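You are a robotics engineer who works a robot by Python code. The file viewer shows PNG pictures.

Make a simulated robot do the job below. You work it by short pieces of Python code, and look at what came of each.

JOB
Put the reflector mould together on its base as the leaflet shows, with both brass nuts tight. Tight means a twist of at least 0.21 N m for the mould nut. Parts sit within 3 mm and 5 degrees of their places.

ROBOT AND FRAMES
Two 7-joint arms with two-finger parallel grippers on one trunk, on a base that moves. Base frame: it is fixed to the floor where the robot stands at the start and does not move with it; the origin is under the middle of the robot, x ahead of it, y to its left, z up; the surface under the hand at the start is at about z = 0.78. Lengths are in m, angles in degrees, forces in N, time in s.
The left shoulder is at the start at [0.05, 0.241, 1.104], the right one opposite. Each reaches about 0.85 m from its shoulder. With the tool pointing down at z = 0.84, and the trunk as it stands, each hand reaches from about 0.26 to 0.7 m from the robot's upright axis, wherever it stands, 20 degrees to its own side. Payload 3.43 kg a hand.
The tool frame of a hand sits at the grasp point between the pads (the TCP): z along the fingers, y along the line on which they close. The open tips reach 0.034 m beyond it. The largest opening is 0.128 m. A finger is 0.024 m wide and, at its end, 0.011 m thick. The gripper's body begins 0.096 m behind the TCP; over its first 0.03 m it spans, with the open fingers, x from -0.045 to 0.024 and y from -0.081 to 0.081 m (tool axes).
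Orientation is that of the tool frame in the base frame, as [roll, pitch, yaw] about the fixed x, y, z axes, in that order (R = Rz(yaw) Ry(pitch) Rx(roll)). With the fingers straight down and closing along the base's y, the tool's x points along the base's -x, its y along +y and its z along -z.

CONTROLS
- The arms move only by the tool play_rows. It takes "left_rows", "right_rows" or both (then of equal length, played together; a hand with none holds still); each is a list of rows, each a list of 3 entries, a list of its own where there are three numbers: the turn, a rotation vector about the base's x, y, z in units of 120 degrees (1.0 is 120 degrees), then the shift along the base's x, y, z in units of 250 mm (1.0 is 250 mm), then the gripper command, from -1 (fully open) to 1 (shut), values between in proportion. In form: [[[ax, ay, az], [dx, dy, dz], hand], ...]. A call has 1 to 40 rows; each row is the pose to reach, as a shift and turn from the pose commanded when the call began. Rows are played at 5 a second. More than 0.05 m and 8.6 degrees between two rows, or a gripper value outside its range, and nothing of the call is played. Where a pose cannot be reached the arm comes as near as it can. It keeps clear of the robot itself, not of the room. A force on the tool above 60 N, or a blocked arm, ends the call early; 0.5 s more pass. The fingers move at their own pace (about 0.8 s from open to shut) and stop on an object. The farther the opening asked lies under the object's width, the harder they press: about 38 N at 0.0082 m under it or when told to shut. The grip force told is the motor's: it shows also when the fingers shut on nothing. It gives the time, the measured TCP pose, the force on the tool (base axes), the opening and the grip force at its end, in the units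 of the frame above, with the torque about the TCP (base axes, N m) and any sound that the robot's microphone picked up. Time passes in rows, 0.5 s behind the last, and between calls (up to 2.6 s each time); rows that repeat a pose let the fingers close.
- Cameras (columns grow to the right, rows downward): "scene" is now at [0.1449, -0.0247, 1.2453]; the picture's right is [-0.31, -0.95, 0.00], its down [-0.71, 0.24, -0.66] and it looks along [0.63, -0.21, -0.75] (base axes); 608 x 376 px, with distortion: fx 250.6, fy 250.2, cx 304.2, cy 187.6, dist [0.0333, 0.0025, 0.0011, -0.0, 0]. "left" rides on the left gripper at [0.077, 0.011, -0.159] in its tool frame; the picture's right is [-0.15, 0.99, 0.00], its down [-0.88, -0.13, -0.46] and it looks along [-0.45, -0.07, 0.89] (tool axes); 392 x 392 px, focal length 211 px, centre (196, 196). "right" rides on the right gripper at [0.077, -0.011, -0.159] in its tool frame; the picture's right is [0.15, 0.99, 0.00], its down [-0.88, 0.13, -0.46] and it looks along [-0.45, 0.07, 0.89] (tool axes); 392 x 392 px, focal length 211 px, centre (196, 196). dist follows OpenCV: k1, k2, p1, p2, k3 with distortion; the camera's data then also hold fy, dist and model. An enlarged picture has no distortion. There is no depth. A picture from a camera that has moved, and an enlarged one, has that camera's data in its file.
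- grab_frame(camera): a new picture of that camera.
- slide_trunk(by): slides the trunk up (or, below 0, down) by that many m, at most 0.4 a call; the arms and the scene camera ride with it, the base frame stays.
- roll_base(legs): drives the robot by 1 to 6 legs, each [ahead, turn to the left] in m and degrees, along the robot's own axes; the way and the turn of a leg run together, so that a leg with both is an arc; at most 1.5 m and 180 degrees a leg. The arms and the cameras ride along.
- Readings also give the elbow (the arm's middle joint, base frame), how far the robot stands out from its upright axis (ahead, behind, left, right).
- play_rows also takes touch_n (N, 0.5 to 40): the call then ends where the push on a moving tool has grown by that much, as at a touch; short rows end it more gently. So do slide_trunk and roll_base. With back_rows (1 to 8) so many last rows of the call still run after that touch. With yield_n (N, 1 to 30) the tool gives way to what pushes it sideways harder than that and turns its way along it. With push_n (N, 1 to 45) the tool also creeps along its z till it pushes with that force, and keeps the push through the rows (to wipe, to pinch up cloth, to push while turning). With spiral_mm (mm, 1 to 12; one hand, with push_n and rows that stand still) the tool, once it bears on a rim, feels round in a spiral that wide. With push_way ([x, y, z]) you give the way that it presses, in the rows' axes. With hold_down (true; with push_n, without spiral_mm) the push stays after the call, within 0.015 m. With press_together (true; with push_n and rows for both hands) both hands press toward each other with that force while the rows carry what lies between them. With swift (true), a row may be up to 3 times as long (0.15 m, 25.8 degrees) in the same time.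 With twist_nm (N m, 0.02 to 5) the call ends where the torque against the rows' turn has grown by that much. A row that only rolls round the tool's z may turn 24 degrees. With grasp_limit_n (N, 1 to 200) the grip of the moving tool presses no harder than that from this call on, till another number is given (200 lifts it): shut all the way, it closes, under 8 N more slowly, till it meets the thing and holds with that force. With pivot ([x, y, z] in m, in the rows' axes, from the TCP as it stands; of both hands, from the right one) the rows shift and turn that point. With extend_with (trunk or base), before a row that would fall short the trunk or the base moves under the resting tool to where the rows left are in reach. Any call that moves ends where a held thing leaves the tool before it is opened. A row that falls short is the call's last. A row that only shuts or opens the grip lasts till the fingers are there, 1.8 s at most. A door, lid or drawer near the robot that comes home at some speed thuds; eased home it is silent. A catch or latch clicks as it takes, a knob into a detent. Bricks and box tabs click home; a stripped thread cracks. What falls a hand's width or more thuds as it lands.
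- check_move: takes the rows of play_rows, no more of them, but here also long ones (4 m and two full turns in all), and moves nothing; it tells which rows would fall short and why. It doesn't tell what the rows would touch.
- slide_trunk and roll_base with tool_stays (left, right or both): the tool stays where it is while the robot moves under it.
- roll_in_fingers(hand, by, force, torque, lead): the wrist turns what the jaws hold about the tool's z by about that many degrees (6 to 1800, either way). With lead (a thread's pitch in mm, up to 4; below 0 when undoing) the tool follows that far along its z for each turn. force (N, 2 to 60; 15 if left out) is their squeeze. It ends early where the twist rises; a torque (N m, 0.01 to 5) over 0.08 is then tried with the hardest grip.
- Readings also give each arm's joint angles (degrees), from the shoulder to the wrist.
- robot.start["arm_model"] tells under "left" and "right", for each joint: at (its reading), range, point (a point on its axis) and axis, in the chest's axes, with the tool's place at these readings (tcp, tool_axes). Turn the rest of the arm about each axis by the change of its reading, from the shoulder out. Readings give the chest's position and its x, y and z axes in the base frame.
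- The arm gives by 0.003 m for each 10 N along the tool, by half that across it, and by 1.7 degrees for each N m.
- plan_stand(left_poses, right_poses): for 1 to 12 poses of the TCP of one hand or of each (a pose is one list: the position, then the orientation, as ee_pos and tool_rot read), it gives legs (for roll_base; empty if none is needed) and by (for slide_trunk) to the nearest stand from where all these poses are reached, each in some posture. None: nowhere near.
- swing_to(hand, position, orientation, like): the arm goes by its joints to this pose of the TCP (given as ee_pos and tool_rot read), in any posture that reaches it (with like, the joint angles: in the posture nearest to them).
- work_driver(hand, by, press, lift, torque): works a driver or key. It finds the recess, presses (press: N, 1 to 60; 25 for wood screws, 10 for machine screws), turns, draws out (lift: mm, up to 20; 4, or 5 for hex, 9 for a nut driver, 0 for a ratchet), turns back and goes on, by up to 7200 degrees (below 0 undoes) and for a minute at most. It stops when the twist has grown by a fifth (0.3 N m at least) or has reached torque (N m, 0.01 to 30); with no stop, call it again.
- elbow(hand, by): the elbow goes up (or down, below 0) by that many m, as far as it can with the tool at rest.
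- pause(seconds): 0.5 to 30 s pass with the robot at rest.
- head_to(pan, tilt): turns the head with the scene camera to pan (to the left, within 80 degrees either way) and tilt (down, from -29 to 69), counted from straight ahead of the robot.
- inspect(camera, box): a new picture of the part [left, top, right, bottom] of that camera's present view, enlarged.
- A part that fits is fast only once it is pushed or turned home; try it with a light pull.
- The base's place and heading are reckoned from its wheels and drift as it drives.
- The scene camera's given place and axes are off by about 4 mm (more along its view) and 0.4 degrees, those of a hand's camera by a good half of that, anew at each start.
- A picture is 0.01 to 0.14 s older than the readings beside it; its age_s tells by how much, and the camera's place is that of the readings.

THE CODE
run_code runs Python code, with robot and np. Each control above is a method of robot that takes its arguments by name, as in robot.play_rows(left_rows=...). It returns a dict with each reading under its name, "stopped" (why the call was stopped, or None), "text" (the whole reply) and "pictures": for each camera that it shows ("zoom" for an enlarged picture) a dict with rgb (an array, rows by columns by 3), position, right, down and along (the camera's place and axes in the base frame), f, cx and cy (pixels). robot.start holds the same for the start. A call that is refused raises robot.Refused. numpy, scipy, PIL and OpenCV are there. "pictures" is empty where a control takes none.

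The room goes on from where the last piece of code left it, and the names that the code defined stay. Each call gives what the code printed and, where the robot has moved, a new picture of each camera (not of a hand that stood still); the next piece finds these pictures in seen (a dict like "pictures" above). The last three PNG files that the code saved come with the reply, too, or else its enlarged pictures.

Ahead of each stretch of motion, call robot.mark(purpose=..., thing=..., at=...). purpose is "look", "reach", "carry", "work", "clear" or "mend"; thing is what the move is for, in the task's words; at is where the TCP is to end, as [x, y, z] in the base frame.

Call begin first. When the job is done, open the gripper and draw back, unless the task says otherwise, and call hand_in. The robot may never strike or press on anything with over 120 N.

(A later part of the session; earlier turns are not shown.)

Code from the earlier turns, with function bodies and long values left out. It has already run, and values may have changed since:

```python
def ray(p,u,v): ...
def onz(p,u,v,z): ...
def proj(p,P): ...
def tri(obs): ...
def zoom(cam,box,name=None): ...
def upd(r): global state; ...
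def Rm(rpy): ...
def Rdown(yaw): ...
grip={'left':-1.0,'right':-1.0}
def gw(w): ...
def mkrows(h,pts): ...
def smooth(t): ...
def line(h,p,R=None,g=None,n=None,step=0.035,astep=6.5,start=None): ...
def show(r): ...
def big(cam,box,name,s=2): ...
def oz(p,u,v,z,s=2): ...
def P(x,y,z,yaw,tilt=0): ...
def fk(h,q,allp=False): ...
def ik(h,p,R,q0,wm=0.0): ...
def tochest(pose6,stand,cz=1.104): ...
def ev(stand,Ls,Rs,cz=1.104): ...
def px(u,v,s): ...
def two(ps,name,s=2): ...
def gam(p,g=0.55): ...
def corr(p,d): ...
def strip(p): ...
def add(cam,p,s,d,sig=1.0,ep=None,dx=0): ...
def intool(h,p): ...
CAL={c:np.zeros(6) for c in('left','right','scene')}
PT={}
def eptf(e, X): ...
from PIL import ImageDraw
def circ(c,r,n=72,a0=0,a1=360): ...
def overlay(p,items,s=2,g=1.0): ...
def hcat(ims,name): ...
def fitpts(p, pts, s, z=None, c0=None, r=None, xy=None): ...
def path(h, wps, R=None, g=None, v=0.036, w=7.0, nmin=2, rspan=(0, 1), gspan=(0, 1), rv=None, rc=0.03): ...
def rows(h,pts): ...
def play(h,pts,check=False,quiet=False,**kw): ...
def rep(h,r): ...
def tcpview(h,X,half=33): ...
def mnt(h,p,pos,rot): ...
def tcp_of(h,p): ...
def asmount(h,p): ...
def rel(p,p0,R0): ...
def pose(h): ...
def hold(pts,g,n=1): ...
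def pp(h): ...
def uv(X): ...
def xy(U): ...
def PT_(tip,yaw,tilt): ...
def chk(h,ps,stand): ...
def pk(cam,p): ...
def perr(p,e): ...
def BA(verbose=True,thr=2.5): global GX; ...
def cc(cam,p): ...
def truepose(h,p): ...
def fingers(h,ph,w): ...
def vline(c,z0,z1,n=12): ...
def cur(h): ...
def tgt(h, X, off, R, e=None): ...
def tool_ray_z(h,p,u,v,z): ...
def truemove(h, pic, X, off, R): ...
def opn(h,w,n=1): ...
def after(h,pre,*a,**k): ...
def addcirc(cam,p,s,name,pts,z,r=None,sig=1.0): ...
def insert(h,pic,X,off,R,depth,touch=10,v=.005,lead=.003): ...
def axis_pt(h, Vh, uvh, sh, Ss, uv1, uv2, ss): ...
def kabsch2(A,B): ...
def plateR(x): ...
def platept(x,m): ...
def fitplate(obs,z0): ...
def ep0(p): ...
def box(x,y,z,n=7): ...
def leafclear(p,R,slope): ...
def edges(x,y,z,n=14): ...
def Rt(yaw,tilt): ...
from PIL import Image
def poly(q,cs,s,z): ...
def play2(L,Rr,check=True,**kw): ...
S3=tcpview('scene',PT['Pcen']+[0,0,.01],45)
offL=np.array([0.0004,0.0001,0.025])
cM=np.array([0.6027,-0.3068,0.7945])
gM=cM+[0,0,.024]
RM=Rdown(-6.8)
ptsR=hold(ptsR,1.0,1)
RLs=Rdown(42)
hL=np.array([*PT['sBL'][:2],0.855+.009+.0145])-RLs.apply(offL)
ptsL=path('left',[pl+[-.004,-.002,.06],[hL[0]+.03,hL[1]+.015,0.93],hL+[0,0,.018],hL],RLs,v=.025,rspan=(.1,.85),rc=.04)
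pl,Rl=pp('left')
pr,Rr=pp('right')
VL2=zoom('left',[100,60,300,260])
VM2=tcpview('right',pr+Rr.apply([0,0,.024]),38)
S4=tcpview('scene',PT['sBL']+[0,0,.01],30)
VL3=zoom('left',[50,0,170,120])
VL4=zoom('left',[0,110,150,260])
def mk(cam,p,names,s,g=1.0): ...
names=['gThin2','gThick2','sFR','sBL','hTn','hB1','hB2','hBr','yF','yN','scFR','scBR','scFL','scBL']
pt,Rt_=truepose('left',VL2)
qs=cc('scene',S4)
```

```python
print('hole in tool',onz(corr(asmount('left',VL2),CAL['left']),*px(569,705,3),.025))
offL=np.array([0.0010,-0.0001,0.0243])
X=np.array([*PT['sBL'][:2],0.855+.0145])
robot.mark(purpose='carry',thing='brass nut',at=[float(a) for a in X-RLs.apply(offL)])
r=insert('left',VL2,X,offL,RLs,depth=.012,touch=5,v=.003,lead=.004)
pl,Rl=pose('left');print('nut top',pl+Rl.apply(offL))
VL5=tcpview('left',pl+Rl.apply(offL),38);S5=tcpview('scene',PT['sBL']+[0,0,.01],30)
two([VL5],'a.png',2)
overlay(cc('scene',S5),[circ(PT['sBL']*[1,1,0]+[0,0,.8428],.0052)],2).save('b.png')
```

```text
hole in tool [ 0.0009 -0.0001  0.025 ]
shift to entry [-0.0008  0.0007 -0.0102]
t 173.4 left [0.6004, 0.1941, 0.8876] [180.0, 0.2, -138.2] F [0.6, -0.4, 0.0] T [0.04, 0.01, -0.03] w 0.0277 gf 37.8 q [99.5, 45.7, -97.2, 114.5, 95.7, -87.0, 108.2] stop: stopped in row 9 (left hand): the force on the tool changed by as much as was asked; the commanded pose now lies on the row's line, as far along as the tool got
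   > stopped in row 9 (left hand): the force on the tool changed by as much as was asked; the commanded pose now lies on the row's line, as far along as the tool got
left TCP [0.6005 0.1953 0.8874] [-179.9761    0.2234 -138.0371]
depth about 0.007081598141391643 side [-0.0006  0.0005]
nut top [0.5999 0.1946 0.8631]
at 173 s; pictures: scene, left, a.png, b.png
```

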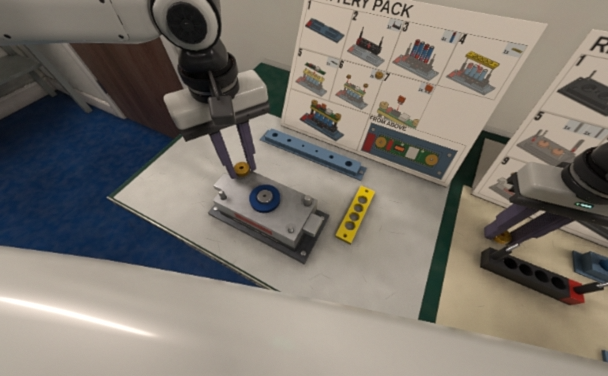

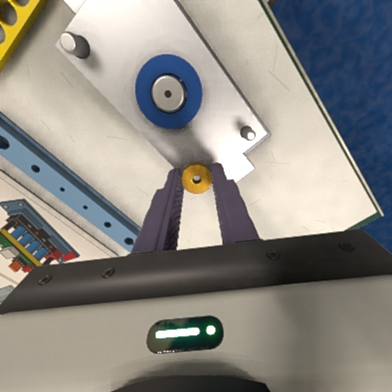

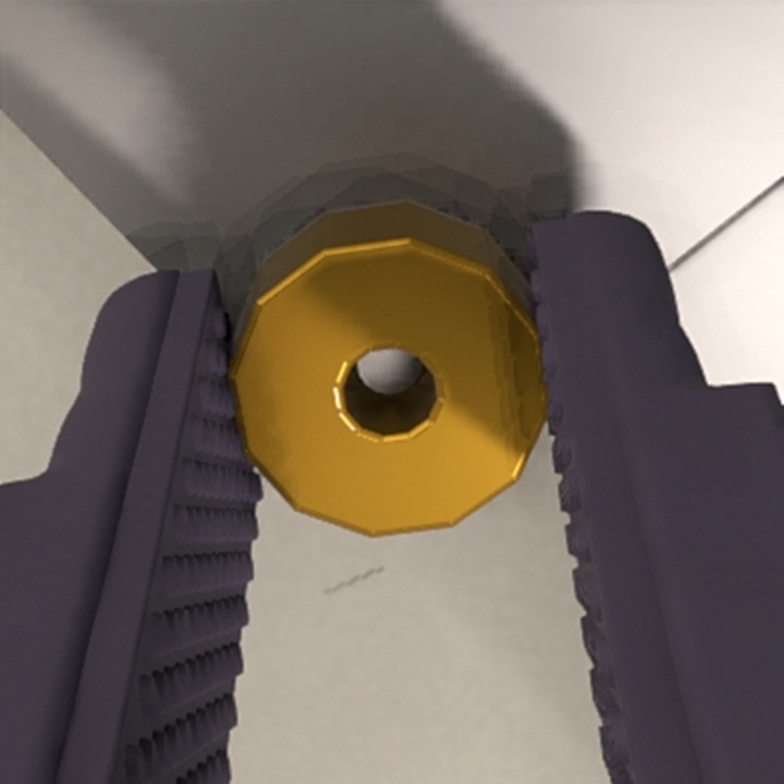

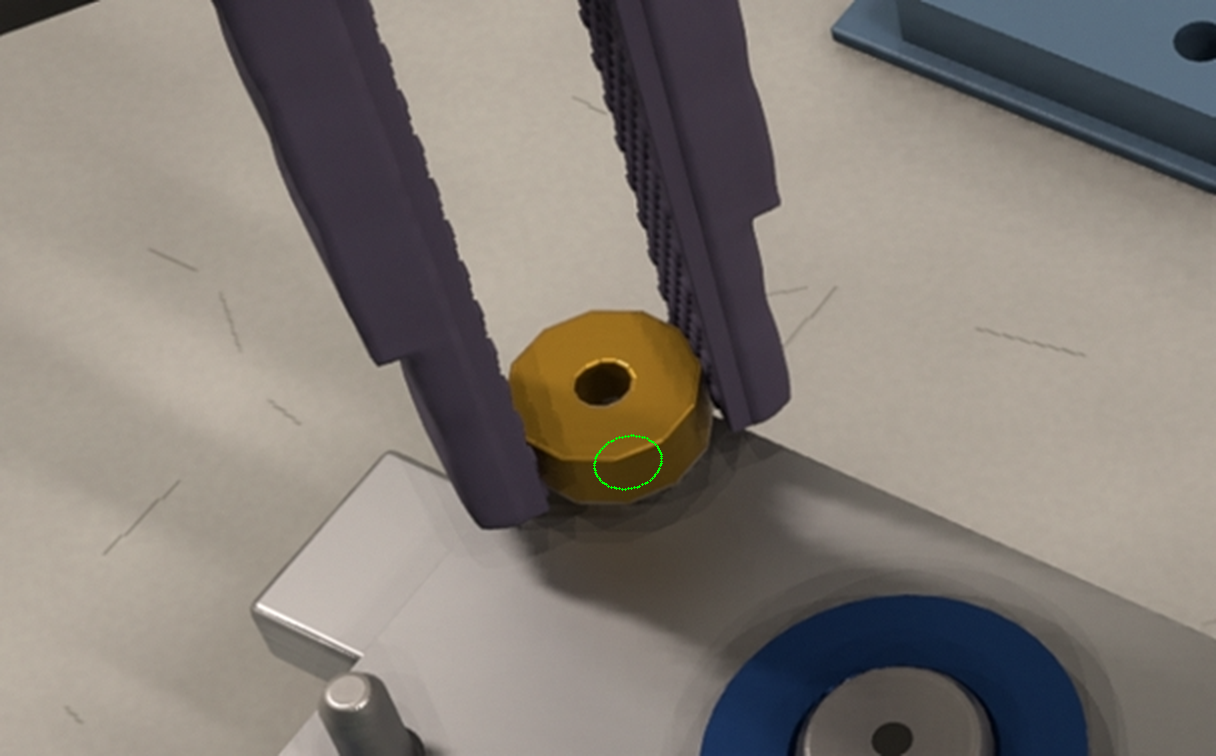

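```python
def nutz(S,u,v,stud,s=2):
    q=cc('scene',S);zs=np.linspace(.845,.885,801);P=np.c_[np.full_like(zs,PT[stud][0]),np.full_like(zs,PT[stud][1]),zs]
    d=np.linalg.norm(proj(q,P)-np.array(px(u,v,s)),axis=1);return round(zs[d.argmin()],4),round(d.min()*s,1)
print('nut top',nutz(S5,604,383,'sBL'))
def strokerows(total,g,step=20):
    n=int(np.ceil(abs(total)/step))+1;w=np.ones(n);w[0]=w[-1]=.5;a=np.cumsum(w)/w.sum()*total
    return [[[0,0,float(-x/120)],[0,0,0],float(g)] for x in a]
rw=strokerows(180,1.0)
piv=[float(a) for a in Rl.apply(offL)]
print(robot.check_move(left_rows=rw)['text'])
robot.mark(purpose='work',thing='brass nut',at=[float(a) for a in pl])
r=upd(robot.play_rows(left_rows=rw,push_n=5,twist_nm=.15,pivot=piv));rep('left',r)
pl,Rl=pp('left')
VL6=tcpview('left',pl+Rl.apply(offL),38);S6=tcpview('scene',PT['sBL']+[0,0,.01],30)
two([VL6],'a.png',2);two([S6],'b.png',2)
```

```text
nut top (np.float64(0.8626), np.float64(1.3))
every row is in reach
t 175.9 left [0.5996, 0.1936, 0.886] [179.9, -0.4, 42.1] F [0.7, 3.6, 5.3] T [0.0, 0.05, 0.05] w 0.0277 gf 37.6 q [91.5, 45.8, -87.9, 115.0, 91.9, -92.5, -70.7] stop: None
left TCP [0.5982 0.1917 0.8869] [179.8308  -0.4225  42.1082]
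at 176 s; pictures: scene, left, a.png, b.png
```

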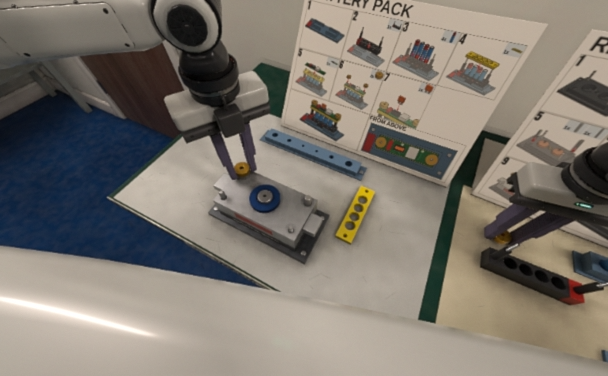

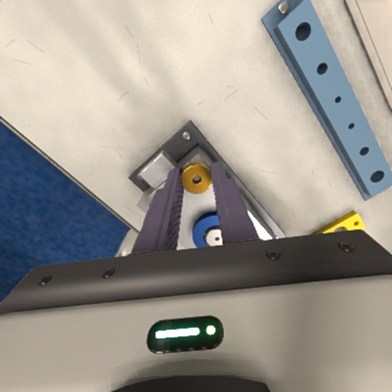

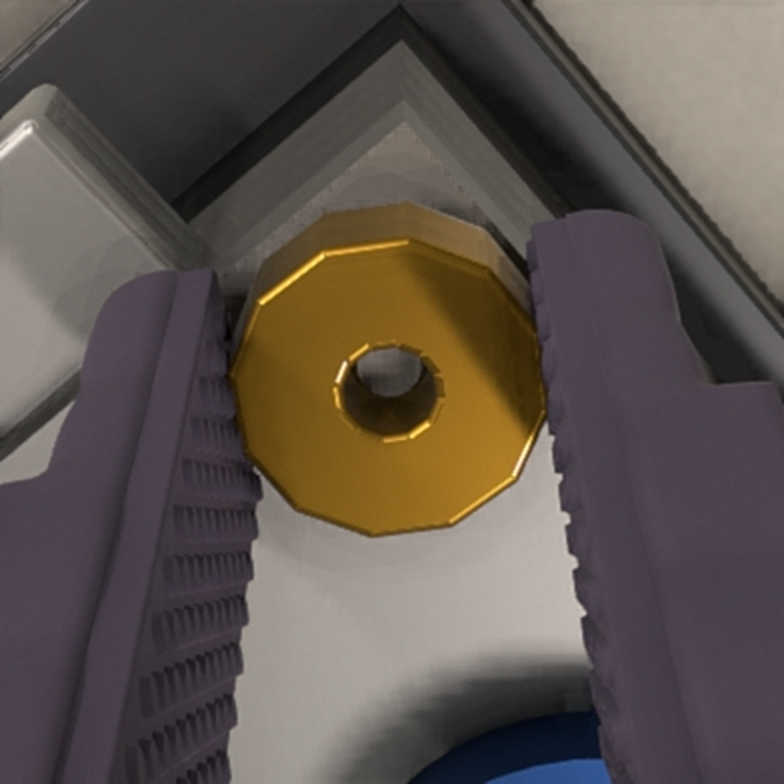

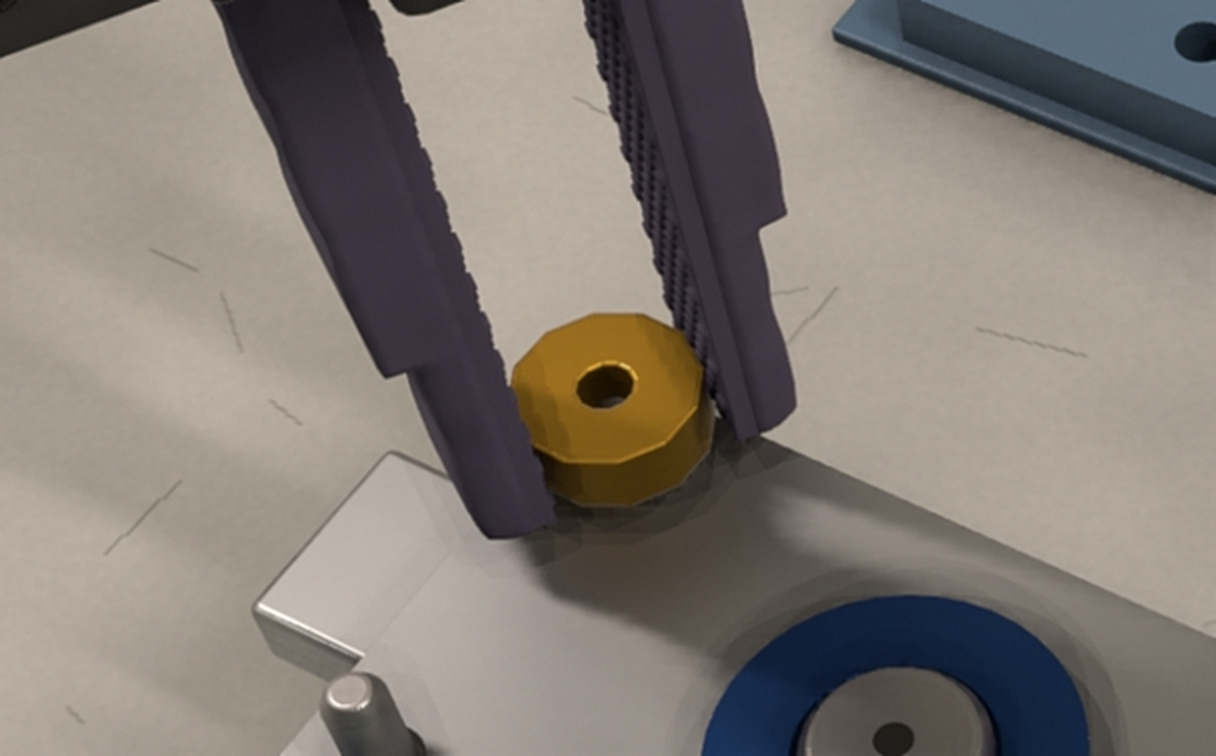

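```python
print('nut top',nutz(S6,606,386,'sBL'))
robot.mark(purpose='work',thing='brass nut',at=[0.5999,0.1936,0.884])
r=upd(robot.play_rows(left_rows=[[[0,0,0],[.0006/.25,.0009/.25,.0015/.25],1.0]]));rep('left',r)
r=upd(robot.roll_in_fingers(hand='left',by=720,force=15,torque=.32,lead=1.25));rep('left',r)
pl,Rl=pp('left')
VL7=tcpview('left',pl+Rl.apply(offL),38);S7=tcpview('scene',PT['sBL']+[0,0,.01],30)
two([VL7],'a.png',2);two([S7],'b.png',2)
```

```text
nut top (np.float64(0.8622), np.float64(0.9))
t 176.3 left [0.5996, 0.1936, 0.886] [179.9, -0.5, 41.8] F [0.6, 0.9, 0.7] T [0.04, -0.04, 0.01] w 0.0277 gf 37.5 q [91.5, 45.9, -87.9, 115.0, 91.9, -92.5, -70.9] stop: None
t 222.3 left [0.599, 0.1937, 0.8844] [179.4, -0.4, 41.2] F [-0.5, 0.6, 0.1] T [-0.01, 0.02, -0.02] w 0.0441 gf 0.0 q [69.5, 42.0, -61.7, 115.4, 81.3, -108.6, -72.6] stop: None
   > fingers rolled: 720.0
   > strokes: 5
left TCP [0.5988 0.1923 0.8838] [179.2799  -0.402   41.337 ]
at 222 s; pictures: scene, left, a.png, b.png
```

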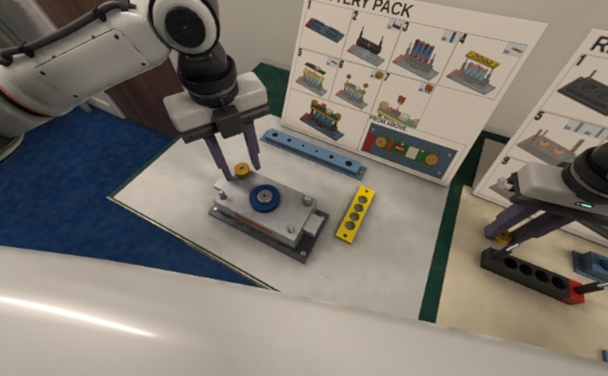

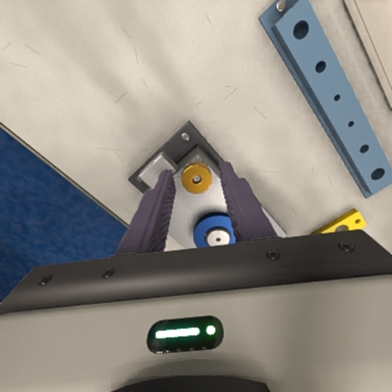

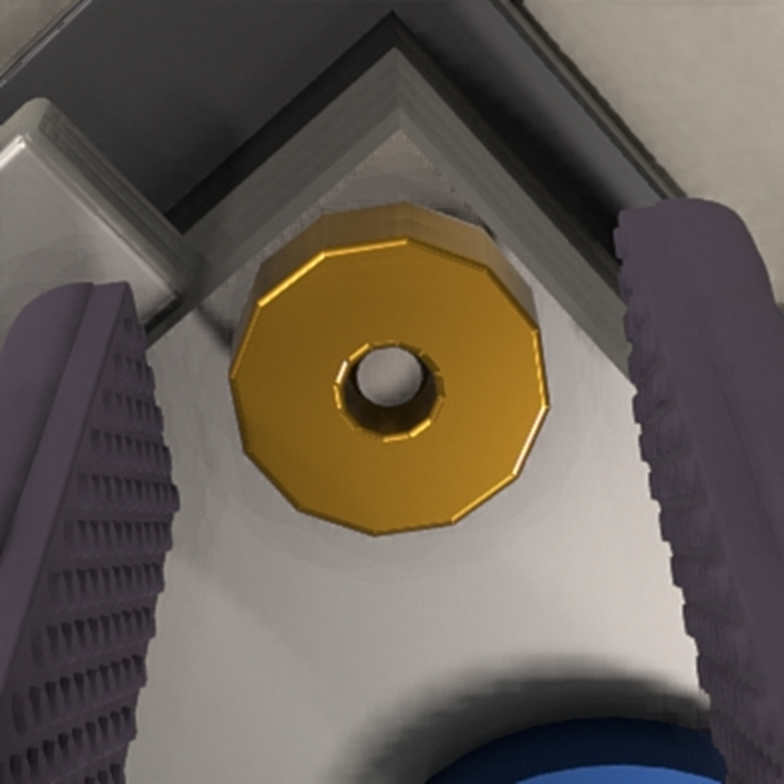

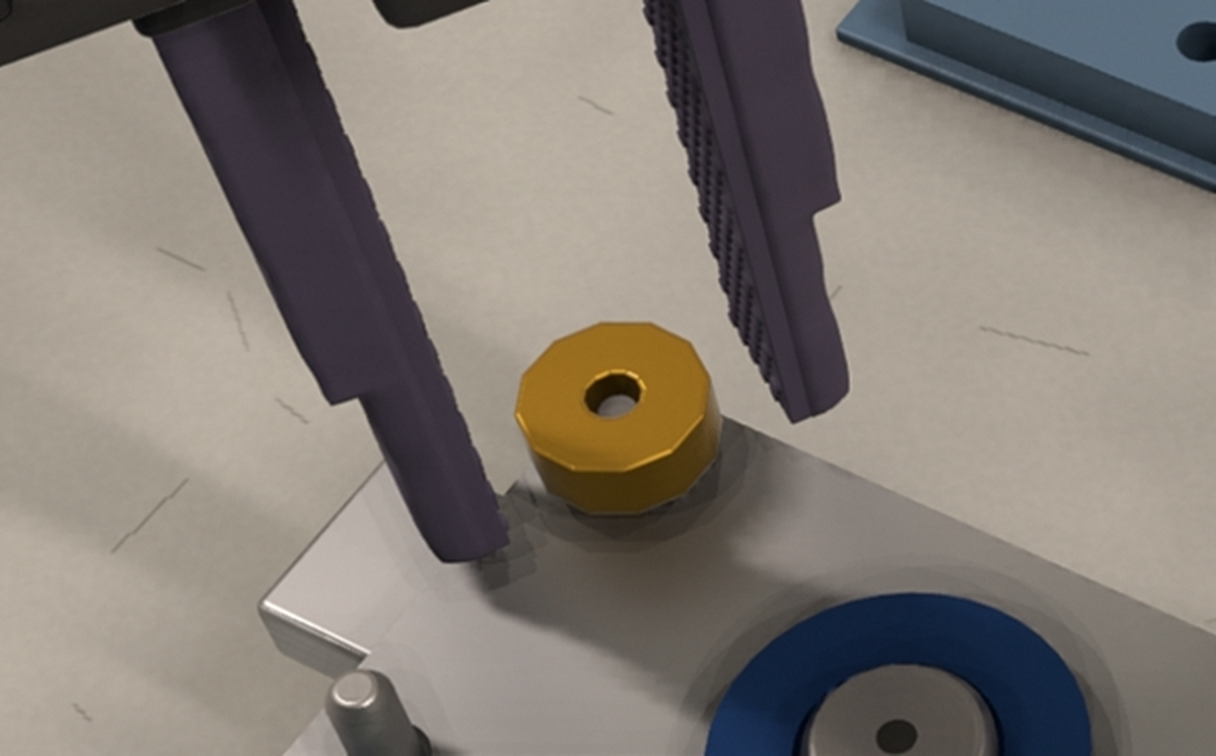

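```python
grip['left']=gw(.044)
print(r['text'][:1500])
qs=cc('scene',S7);print('bush seen',onz(qs,*px(896,737,2),.8575),PT['bush'])
print('nut top',nutz(S7,615,395,'sBL'))
S8=tcpview('scene',PT['sBL']+[0,0,0],14);q8=cc('scene',S8)
zt=nutz(S7,615,395,'sBL')[0];c=PT['sBL']*[1,1,0]
overlay(q8,[circ(c+[0,0,zt],.0148),circ(c+[0,0,zt-.012],.0148),circ(c+[0,0,.8428],.0148)],2,.7).save('a.png')
```

```text
clock: 222.3
left_ee_pos: [0.599, 0.1937, 0.8844]
left_tool_rot: [179.4, -0.4, 41.2]
left_force: [-0.5, 0.6, 0.1]
left_mean force: [-0.16, -0.16, 0.07]
left_wrist_torque: [-0.01, 0.02, -0.02]
left_width: 0.0441
left_grip_force: 0.0
left_joint angles: [69.5, 42.0, -61.7, 115.4, 81.3, -108.6, -72.6]
left_elbow: [0.466, 0.4467, 1.0255]
right_ee_pos: [0.6011, -0.3073, 0.8176]
right_tool_rot: [-179.9, 0.2, 173.4]
right_force: [0.4, 0.7, -0.5]
right_mean force: [-0.51, -0.08, -0.08]
right_wrist_torque: [-0.04, -0.03, -0.01]
right_width: 0.0281
right_grip_force: 38.3
right_joint angles: [79.4, 70.3, -87.0, 116.3, -96.4, 85.2, -125.3]
right_elbow: [0.3859, -0.5156, 1.0796]
trunk travel left (down, up): [-0.273, 0.128]
robot x, y, heading: [0.1975, -0.0003, 1.9]
stands out: [0.495, 0.28, 0.505, 0.59]
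chest position: [0.1986, 0.0028, 1.1013]
chest axes: [[0.9995, 0.0326, 0.0], [-0.0326, 0.9995, 0.0], [0.0, 0.0, 1.0]]
head pan, tilt: [10.1, 56.1]
fingers rolled: 720.0
strokes: 5
bush seen [0.5514 0.134  0.8575] [0.5515 0.134  0.8575]
nut top (np.float64(0.8594), np.float64(1.9))
at 222 s; pictures: a.png
```

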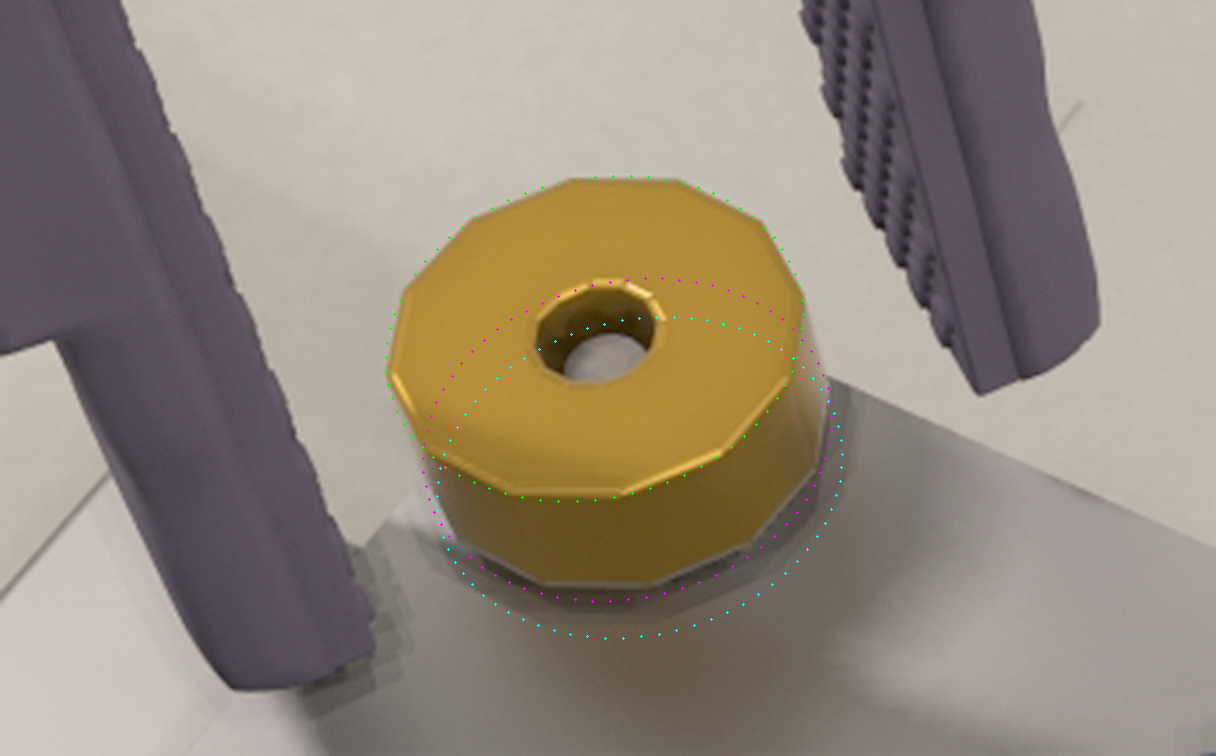

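```python
robot.mark(purpose='work',thing='brass nut',at=[0.5999,0.1936,0.882])
r=upd(robot.roll_in_fingers(hand='left',by=1260,force=15,torque=.32,lead=1.25));rep('left',r);print(r['left_elbow'])
pl,Rl=pp('left')
VL8=tcpview('left',pl+Rl.apply(offL),38);S8=tcpview('scene',PT['sBL']+[0,0,0],14)
two([VL8],'a.png',2)
overlay(cc('scene',S8),[circ(c+[0,0,.8573],.0148),circ(c+[0,0,.8428],.0148)],2,.7).save('b.png')
```

```text
t 279.9 left [0.5985, 0.1938, 0.8829] [179.5, -0.7, 54.1] F [-0.5, 0.5, -0.2] T [0.02, -0.01, 0.01] w 0.0442 gf 0.1 q [65.8, 40.2, -57.6, 115.4, 78.6, -111.9, -60.4] stop: the twist at the wrist rose to the torque asked for
   > fingers rolled: 706.0
   > strokes: 6
   > stopped: the twist at the wrist rose to the torque asked for
[0.4615, 0.4425, 1.0099]
left TCP [0.6    0.1927 0.8833] [179.5161  -0.6885  54.091 ]
at 280 s; pictures: scene, left, a.png, b.png
```

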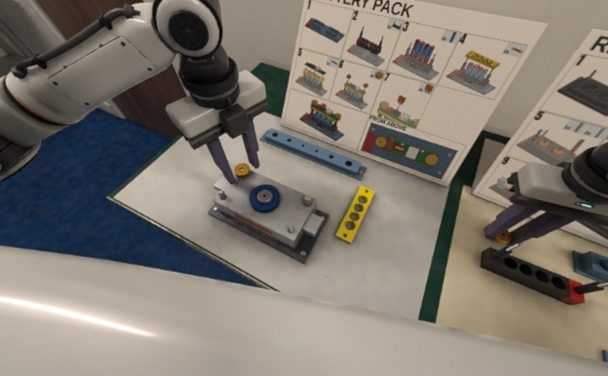

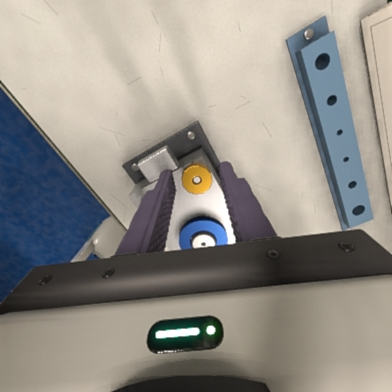

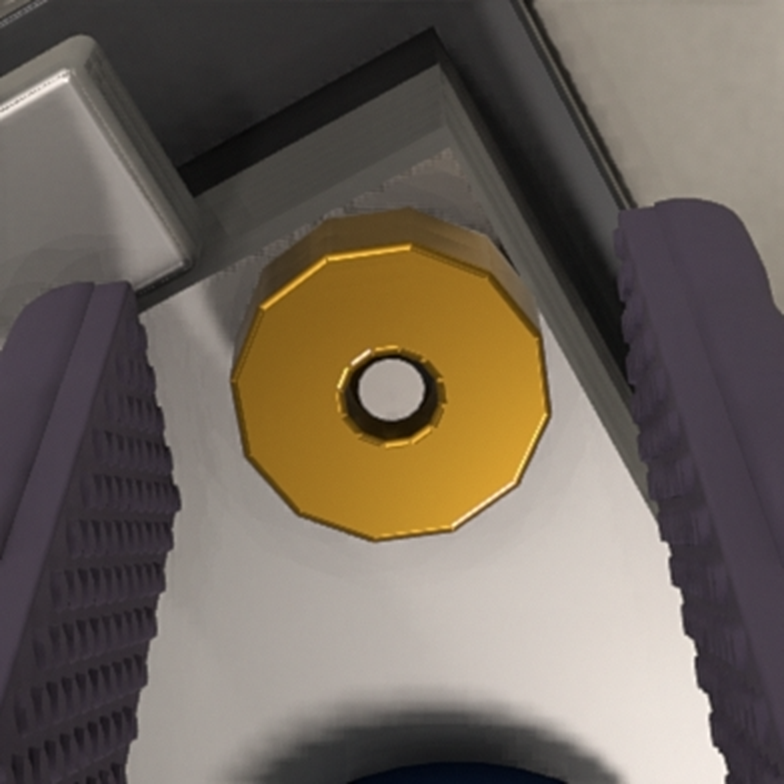

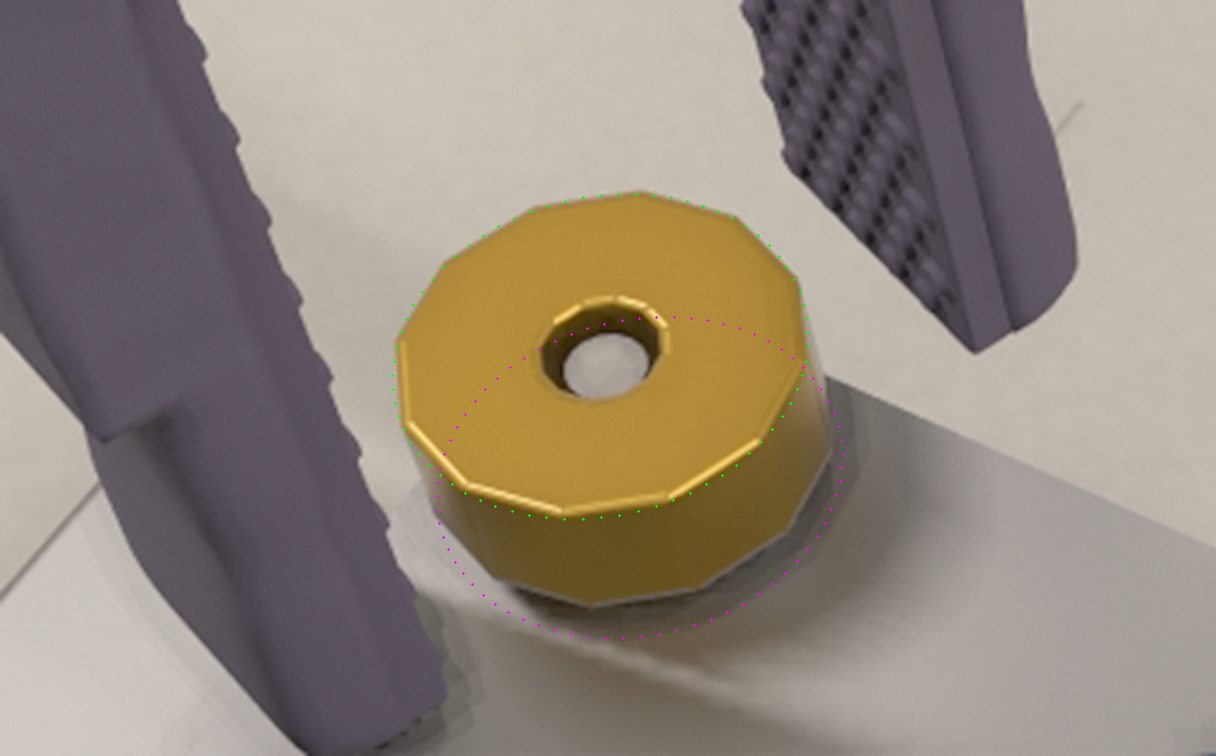

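```python
grip['left']=gw(.044)
csM2=[(373,239),(461,250),(531,302),(561,384),(497,523),(416,549),(328,538),(257,490),(227,413),(291,271)]
qm=corr(asmount('right',VM2),CAL['right'])
for z in (.022,.023,.024,.025):
    c_,rr,e=fitpts(qm,csM2,2,z=z,c0=np.array([0,0,z]));print(z,c_,round(rr,5),round(e,5),onz(qm,*px(392,397,2),z))
offM=np.array([0.0,0.0,0.0232])
pl,Rl=pose('left');pr,Rr=pose('right')
ptsL=path('left',[pl+[0,.003,.04],[0.615,0.33,0.945]],Rl,v=.03,rc=.035)
RMs=Rdown(65);hR=np.array([*PT['sFR'][:2],0.855+.008+.0145])-RMs.apply(offM)
ptsR=path('right',[pr+[.002,0,.105],[0.57,-0.16,0.945],hR+[.005,-.04,.035],hR+[0,0,.018],hR],RMs,v=.032,rspan=(.17,.88),rc=.04)
for p,R,g in ptsR: print(np.round(p,3),np.round(R.as_euler('xyz',degrees=True)),round(leafclear(p,R,.53),3))
n=len(ptsR);L=ptsL+[ptsL[-1]]*(n-len(ptsL))
ext=[(hR-[0,0,.016],Rdown(65-a),1.0) for a in (0,60,120,170)]
print(len(ptsL),n,robot.check_move(left_rows=rows('left',L+[L[-1]]*4),right_rows=rows('right',ptsR+ext))['text'])
```

```text
0.022 [0.0003 0.     0.022 ] 0.01473 0.00029 [ 0.0006 -0.0002  0.022 ]
0.023 [-0.0001  0.0001  0.023 ] 0.01481 0.00029 [ 0.0002 -0.0001  0.023 ]
0.024 [-0.0005  0.0002  0.024 ] 0.0149 0.00029 [-0.0002 -0.0001  0.024 ]
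0.025 [-0.0009  0.0002  0.025 ] 0.01498 0.00029 [-0.0006  0.      0.025 ]
[ 0.601 -0.308  0.821] [180.   0. 173.] 0.06
[ 0.601 -0.308  0.833] [180.   0. 173.] 0.062
[ 0.601 -0.308  0.853] [180.   0. 173.] 0.07
[ 0.602 -0.308  0.881] [180.   0. 173.] 0.082
[ 0.601 -0.3    0.911] [180.   0. 175.] 0.098
[ 0.595 -0.274  0.927] [ 180.    0. -179.] 0.112
[ 0.589 -0.244  0.932] [ 180.    0. -172.] 0.124
[ 0.582 -0.213  0.937] [ 180.    0. -166.] 0.136
[ 0.575 -0.182  0.941] [ 180.    0. -160.] 0.148
[ 0.567 -0.152  0.943] [ 180.    0. -153.] 0.16
[ 0.558 -0.121  0.943] [ 180.    0. -147.] 0.173
[ 0.548 -0.091  0.942] [ 180.    0. -141.] 0.185
[ 0.538 -0.061  0.94 ] [ 180.    0. -134.] 0.199
[ 0.529 -0.031  0.939] [ 180.    0. -128.] 0.213
[ 0.519 -0.001  0.937] [ 180.    0. -122.] 0.227
[0.51  0.03  0.935] [ 180.    0. -116.] 0.241
[0.505 0.056 0.926] [-180.    0. -115.] 0.248
[0.503 0.072 0.916] [-180.    0. -115.] 0.249
[0.503 0.074 0.905] [-180.    0. -115.] 0.245
[0.503 0.074 0.901] [-180.    0. -115.] 0.244
8 20 every row is in reach
at 280 s; pictures: scene
```

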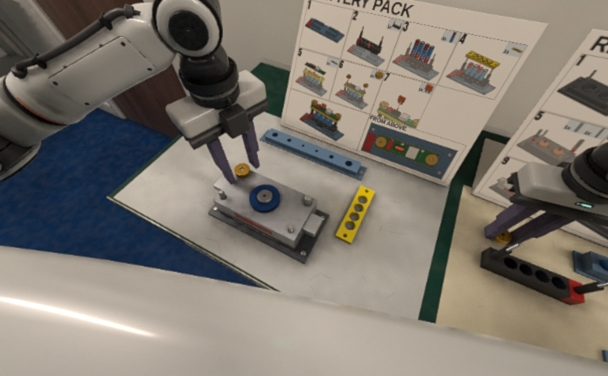

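```python
robot.mark(purpose='carry',thing='brass nut',at=[float(a) for a in hR])
r=play2(ptsL,ptsR)
pr,Rr=pp('right');print(r['right_elbow'],r['left_elbow'])
VR1=zoom('right',[96,40,336,280]);S9=tcpview('scene',PT['sFR']+[0,0,.01],30)
mk('right',VR1,['bush','gThin3','gThick3','sFR','scFR','scBR','yN','yF','y1','hBr','hB1','hB2'],3).save('a.png');two([S9],'b.png',2)
```

```text
t 284.2 left [0.6147, 0.3327, 0.9439] [179.5, -0.7, 54.1] F [-0.6, -0.6, 0.4] T [-0.02, 0.01, 0.01] w 0.0442 gf 0.1 q [85.6, 62.7, -69.9, 108.5, 92.5, -105.6, -82.2] stop: None
t 284.2 right [0.5048, 0.0733, 0.9008] [179.9, 0.0, -115.2] F [-0.2, -0.1, -1.6] T [0.0, 0.01, 0.01] w 0.0281 gf 38.0 q [91.0, 2.5, -84.5, 106.2, -87.3, 94.9, -139.0] stop: None
right TCP [0.5036 0.0754 0.9014] [ 179.8053    0.0102 -115.3285]
[0.5666, -0.2193, 1.1115] [0.3917, 0.5153, 1.0943]
bush 375 928
gThin3 513 1157
gThick3 194 653
sFR 502 634
scFR 535 432
scBR 209 439
yN 231 187
y1 124 189
at 284 s; pictures: scene, right, left, a.png, b.png
```

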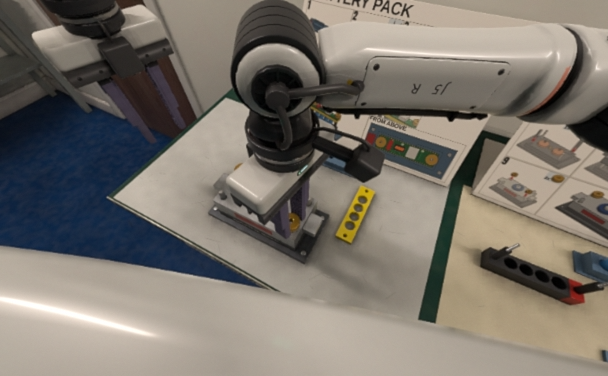

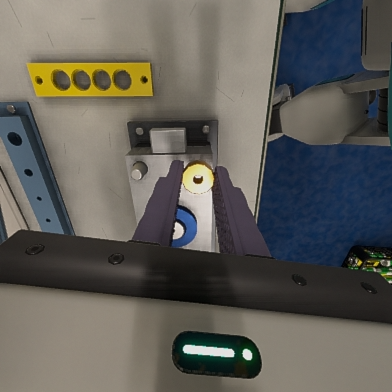

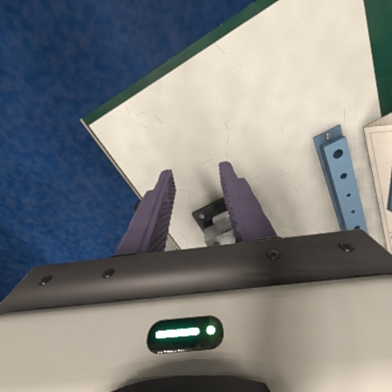

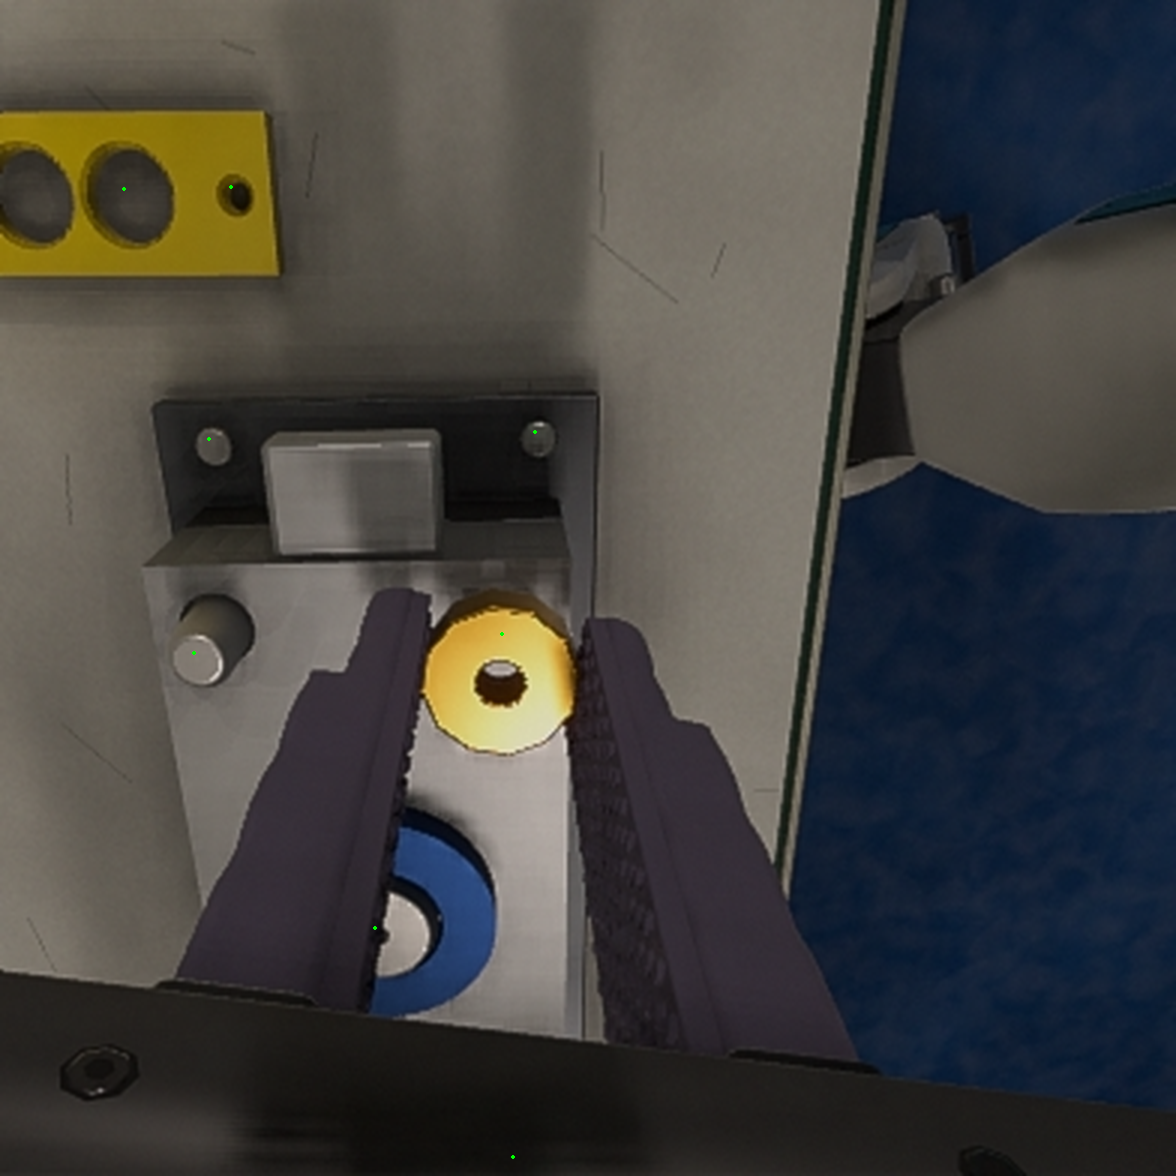

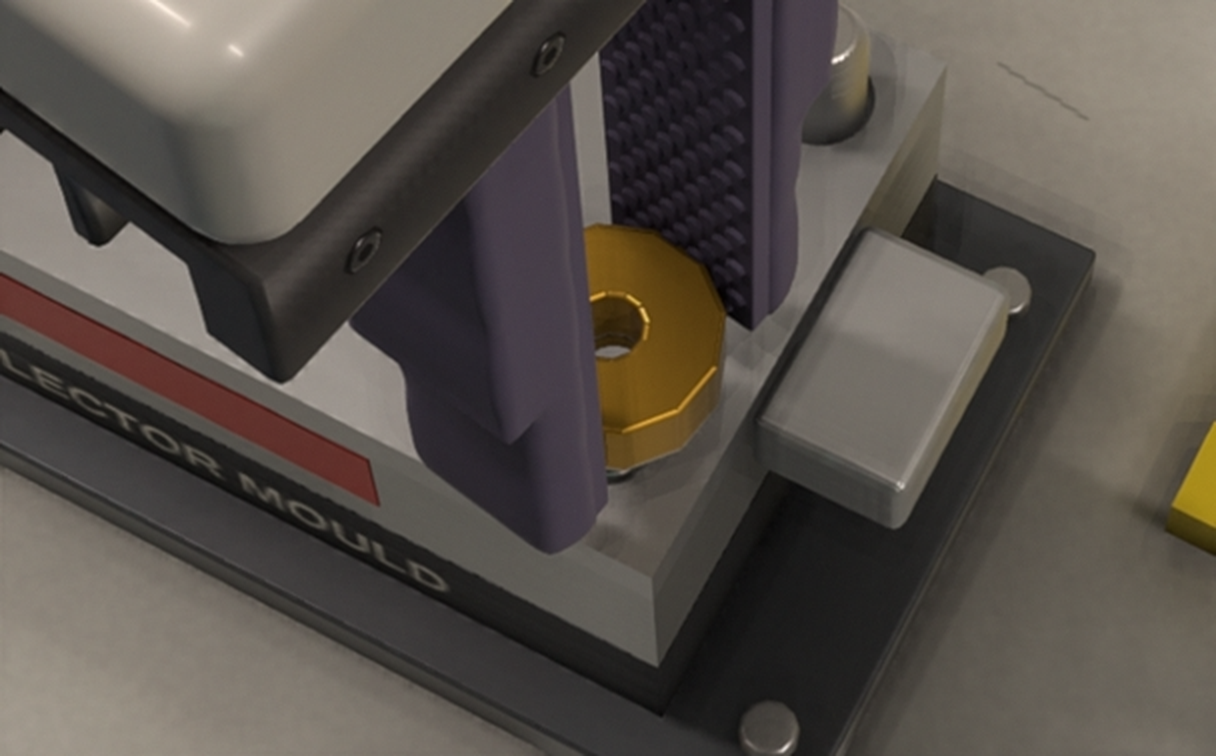

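```python
PT['nutB']=pr+Rr.apply(offM)
add('right',VR1,3,{'gThick3':(198,659),'scFR':(538,439),'scBR':(213,446),'yN':(234,195),'y1':(127,195),'nutB':(500,682)})
add('scene',S9,2,{'nutB':(614,327),'scFR':(769,729),'scBR':(1005,291)})
BA(False)
for n in ('nutB','sFR'): print(n,PT[n])
pt,Rt_=truepose('right',VR1);print('true TCP',pt,Rt_.as_euler('xyz',degrees=True),'nut by tool',pt+Rt_.apply(offM),'nut in tool',Rt_.inv().apply(PT['nutB']-pt))
overlay(cc('scene',S9),[circ(PT['nutB'],.0148),circ(PT['nutB'],.0048),circ(PT['sFR']*[1,1,0]+[0,0,.8428],.0052)],2).save('a.png')
```

```text
nutB [0.5034 0.0727 0.8792]
sFR [0.5028 0.0739 0.8554]
true TCP [0.5038 0.074  0.9011] [ 179.8278   -0.0231 -115.3333] nut by tool [0.5037 0.0741 0.8779] nut in tool [ 0.0014 -0.0003  0.0219]
at 284 s; pictures: a.png
```

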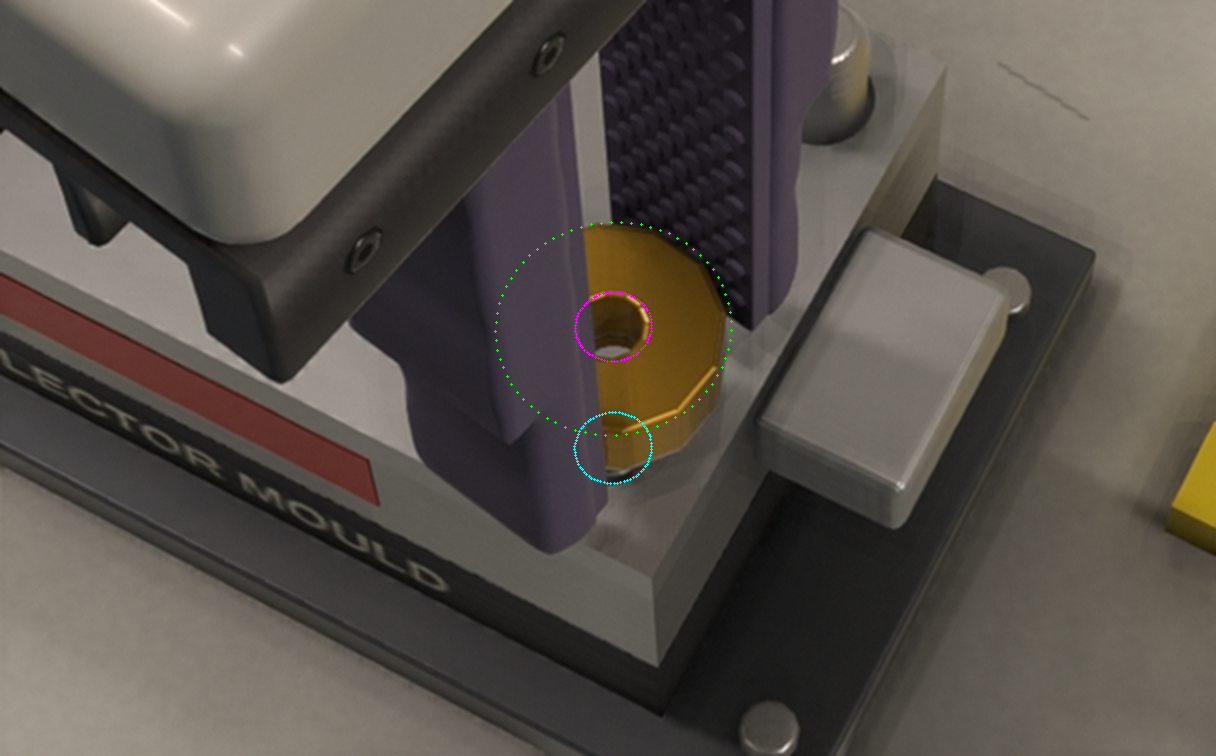

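```python
offM=np.array([0.0005,-0.0001,0.0228])
X=np.array([*PT['sFR'][:2],0.855+.0145])
robot.mark(purpose='carry',thing='brass nut',at=[float(a) for a in X-[0,0,.007]-RMs.apply(offM)])
r=insert('right',VR1,X,offM,RMs,depth=.010,touch=5,v=.003,lead=.004)
pr,Rr=pose('right');print('nut top',pr+Rr.apply(offM))
VR2=tcpview('right',pr+Rr.apply(offM),38);S10=tcpview('scene',PT['sFR']+[0,0,.01],30)
two([VR2],'a.png',2);cF=PT['sFR']*[1,1,0]
overlay(cc('scene',S10),[circ(cF+[0,0,.8626],.0148),circ(cF+[0,0,.8626],.0048)],2).save('b.png')
```

```text
shift to entry [-0.0008  0.0004 -0.0088]
t 286.3 right [0.5025, 0.0743, 0.8855] [-179.8, 0.2, -114.7] F [-0.3, -0.4, 0.4] T [-0.04, 0.03, -0.01] w 0.0281 gf 37.6 q [89.8, 2.4, -86.3, 106.9, -89.4, 93.6, -138.9] stop: stopped in row 8 (right hand): the force on the tool changed by as much as was asked; the commanded pose now lies on the row's line, as far along as the tool got
   > stopped in row 8 (right hand): the force on the tool changed by as much as was asked; the commanded pose now lies on the row's line, as far along as the tool got
right TCP [0.5025 0.0759 0.8861] [-179.8094    0.3133 -114.7523]
depth about 0.006469464397756974 side [-0.0003  0.0002]
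nut top [0.5025 0.0755 0.8633]
at 286 s; pictures: scene, right, a.png, b.png
```

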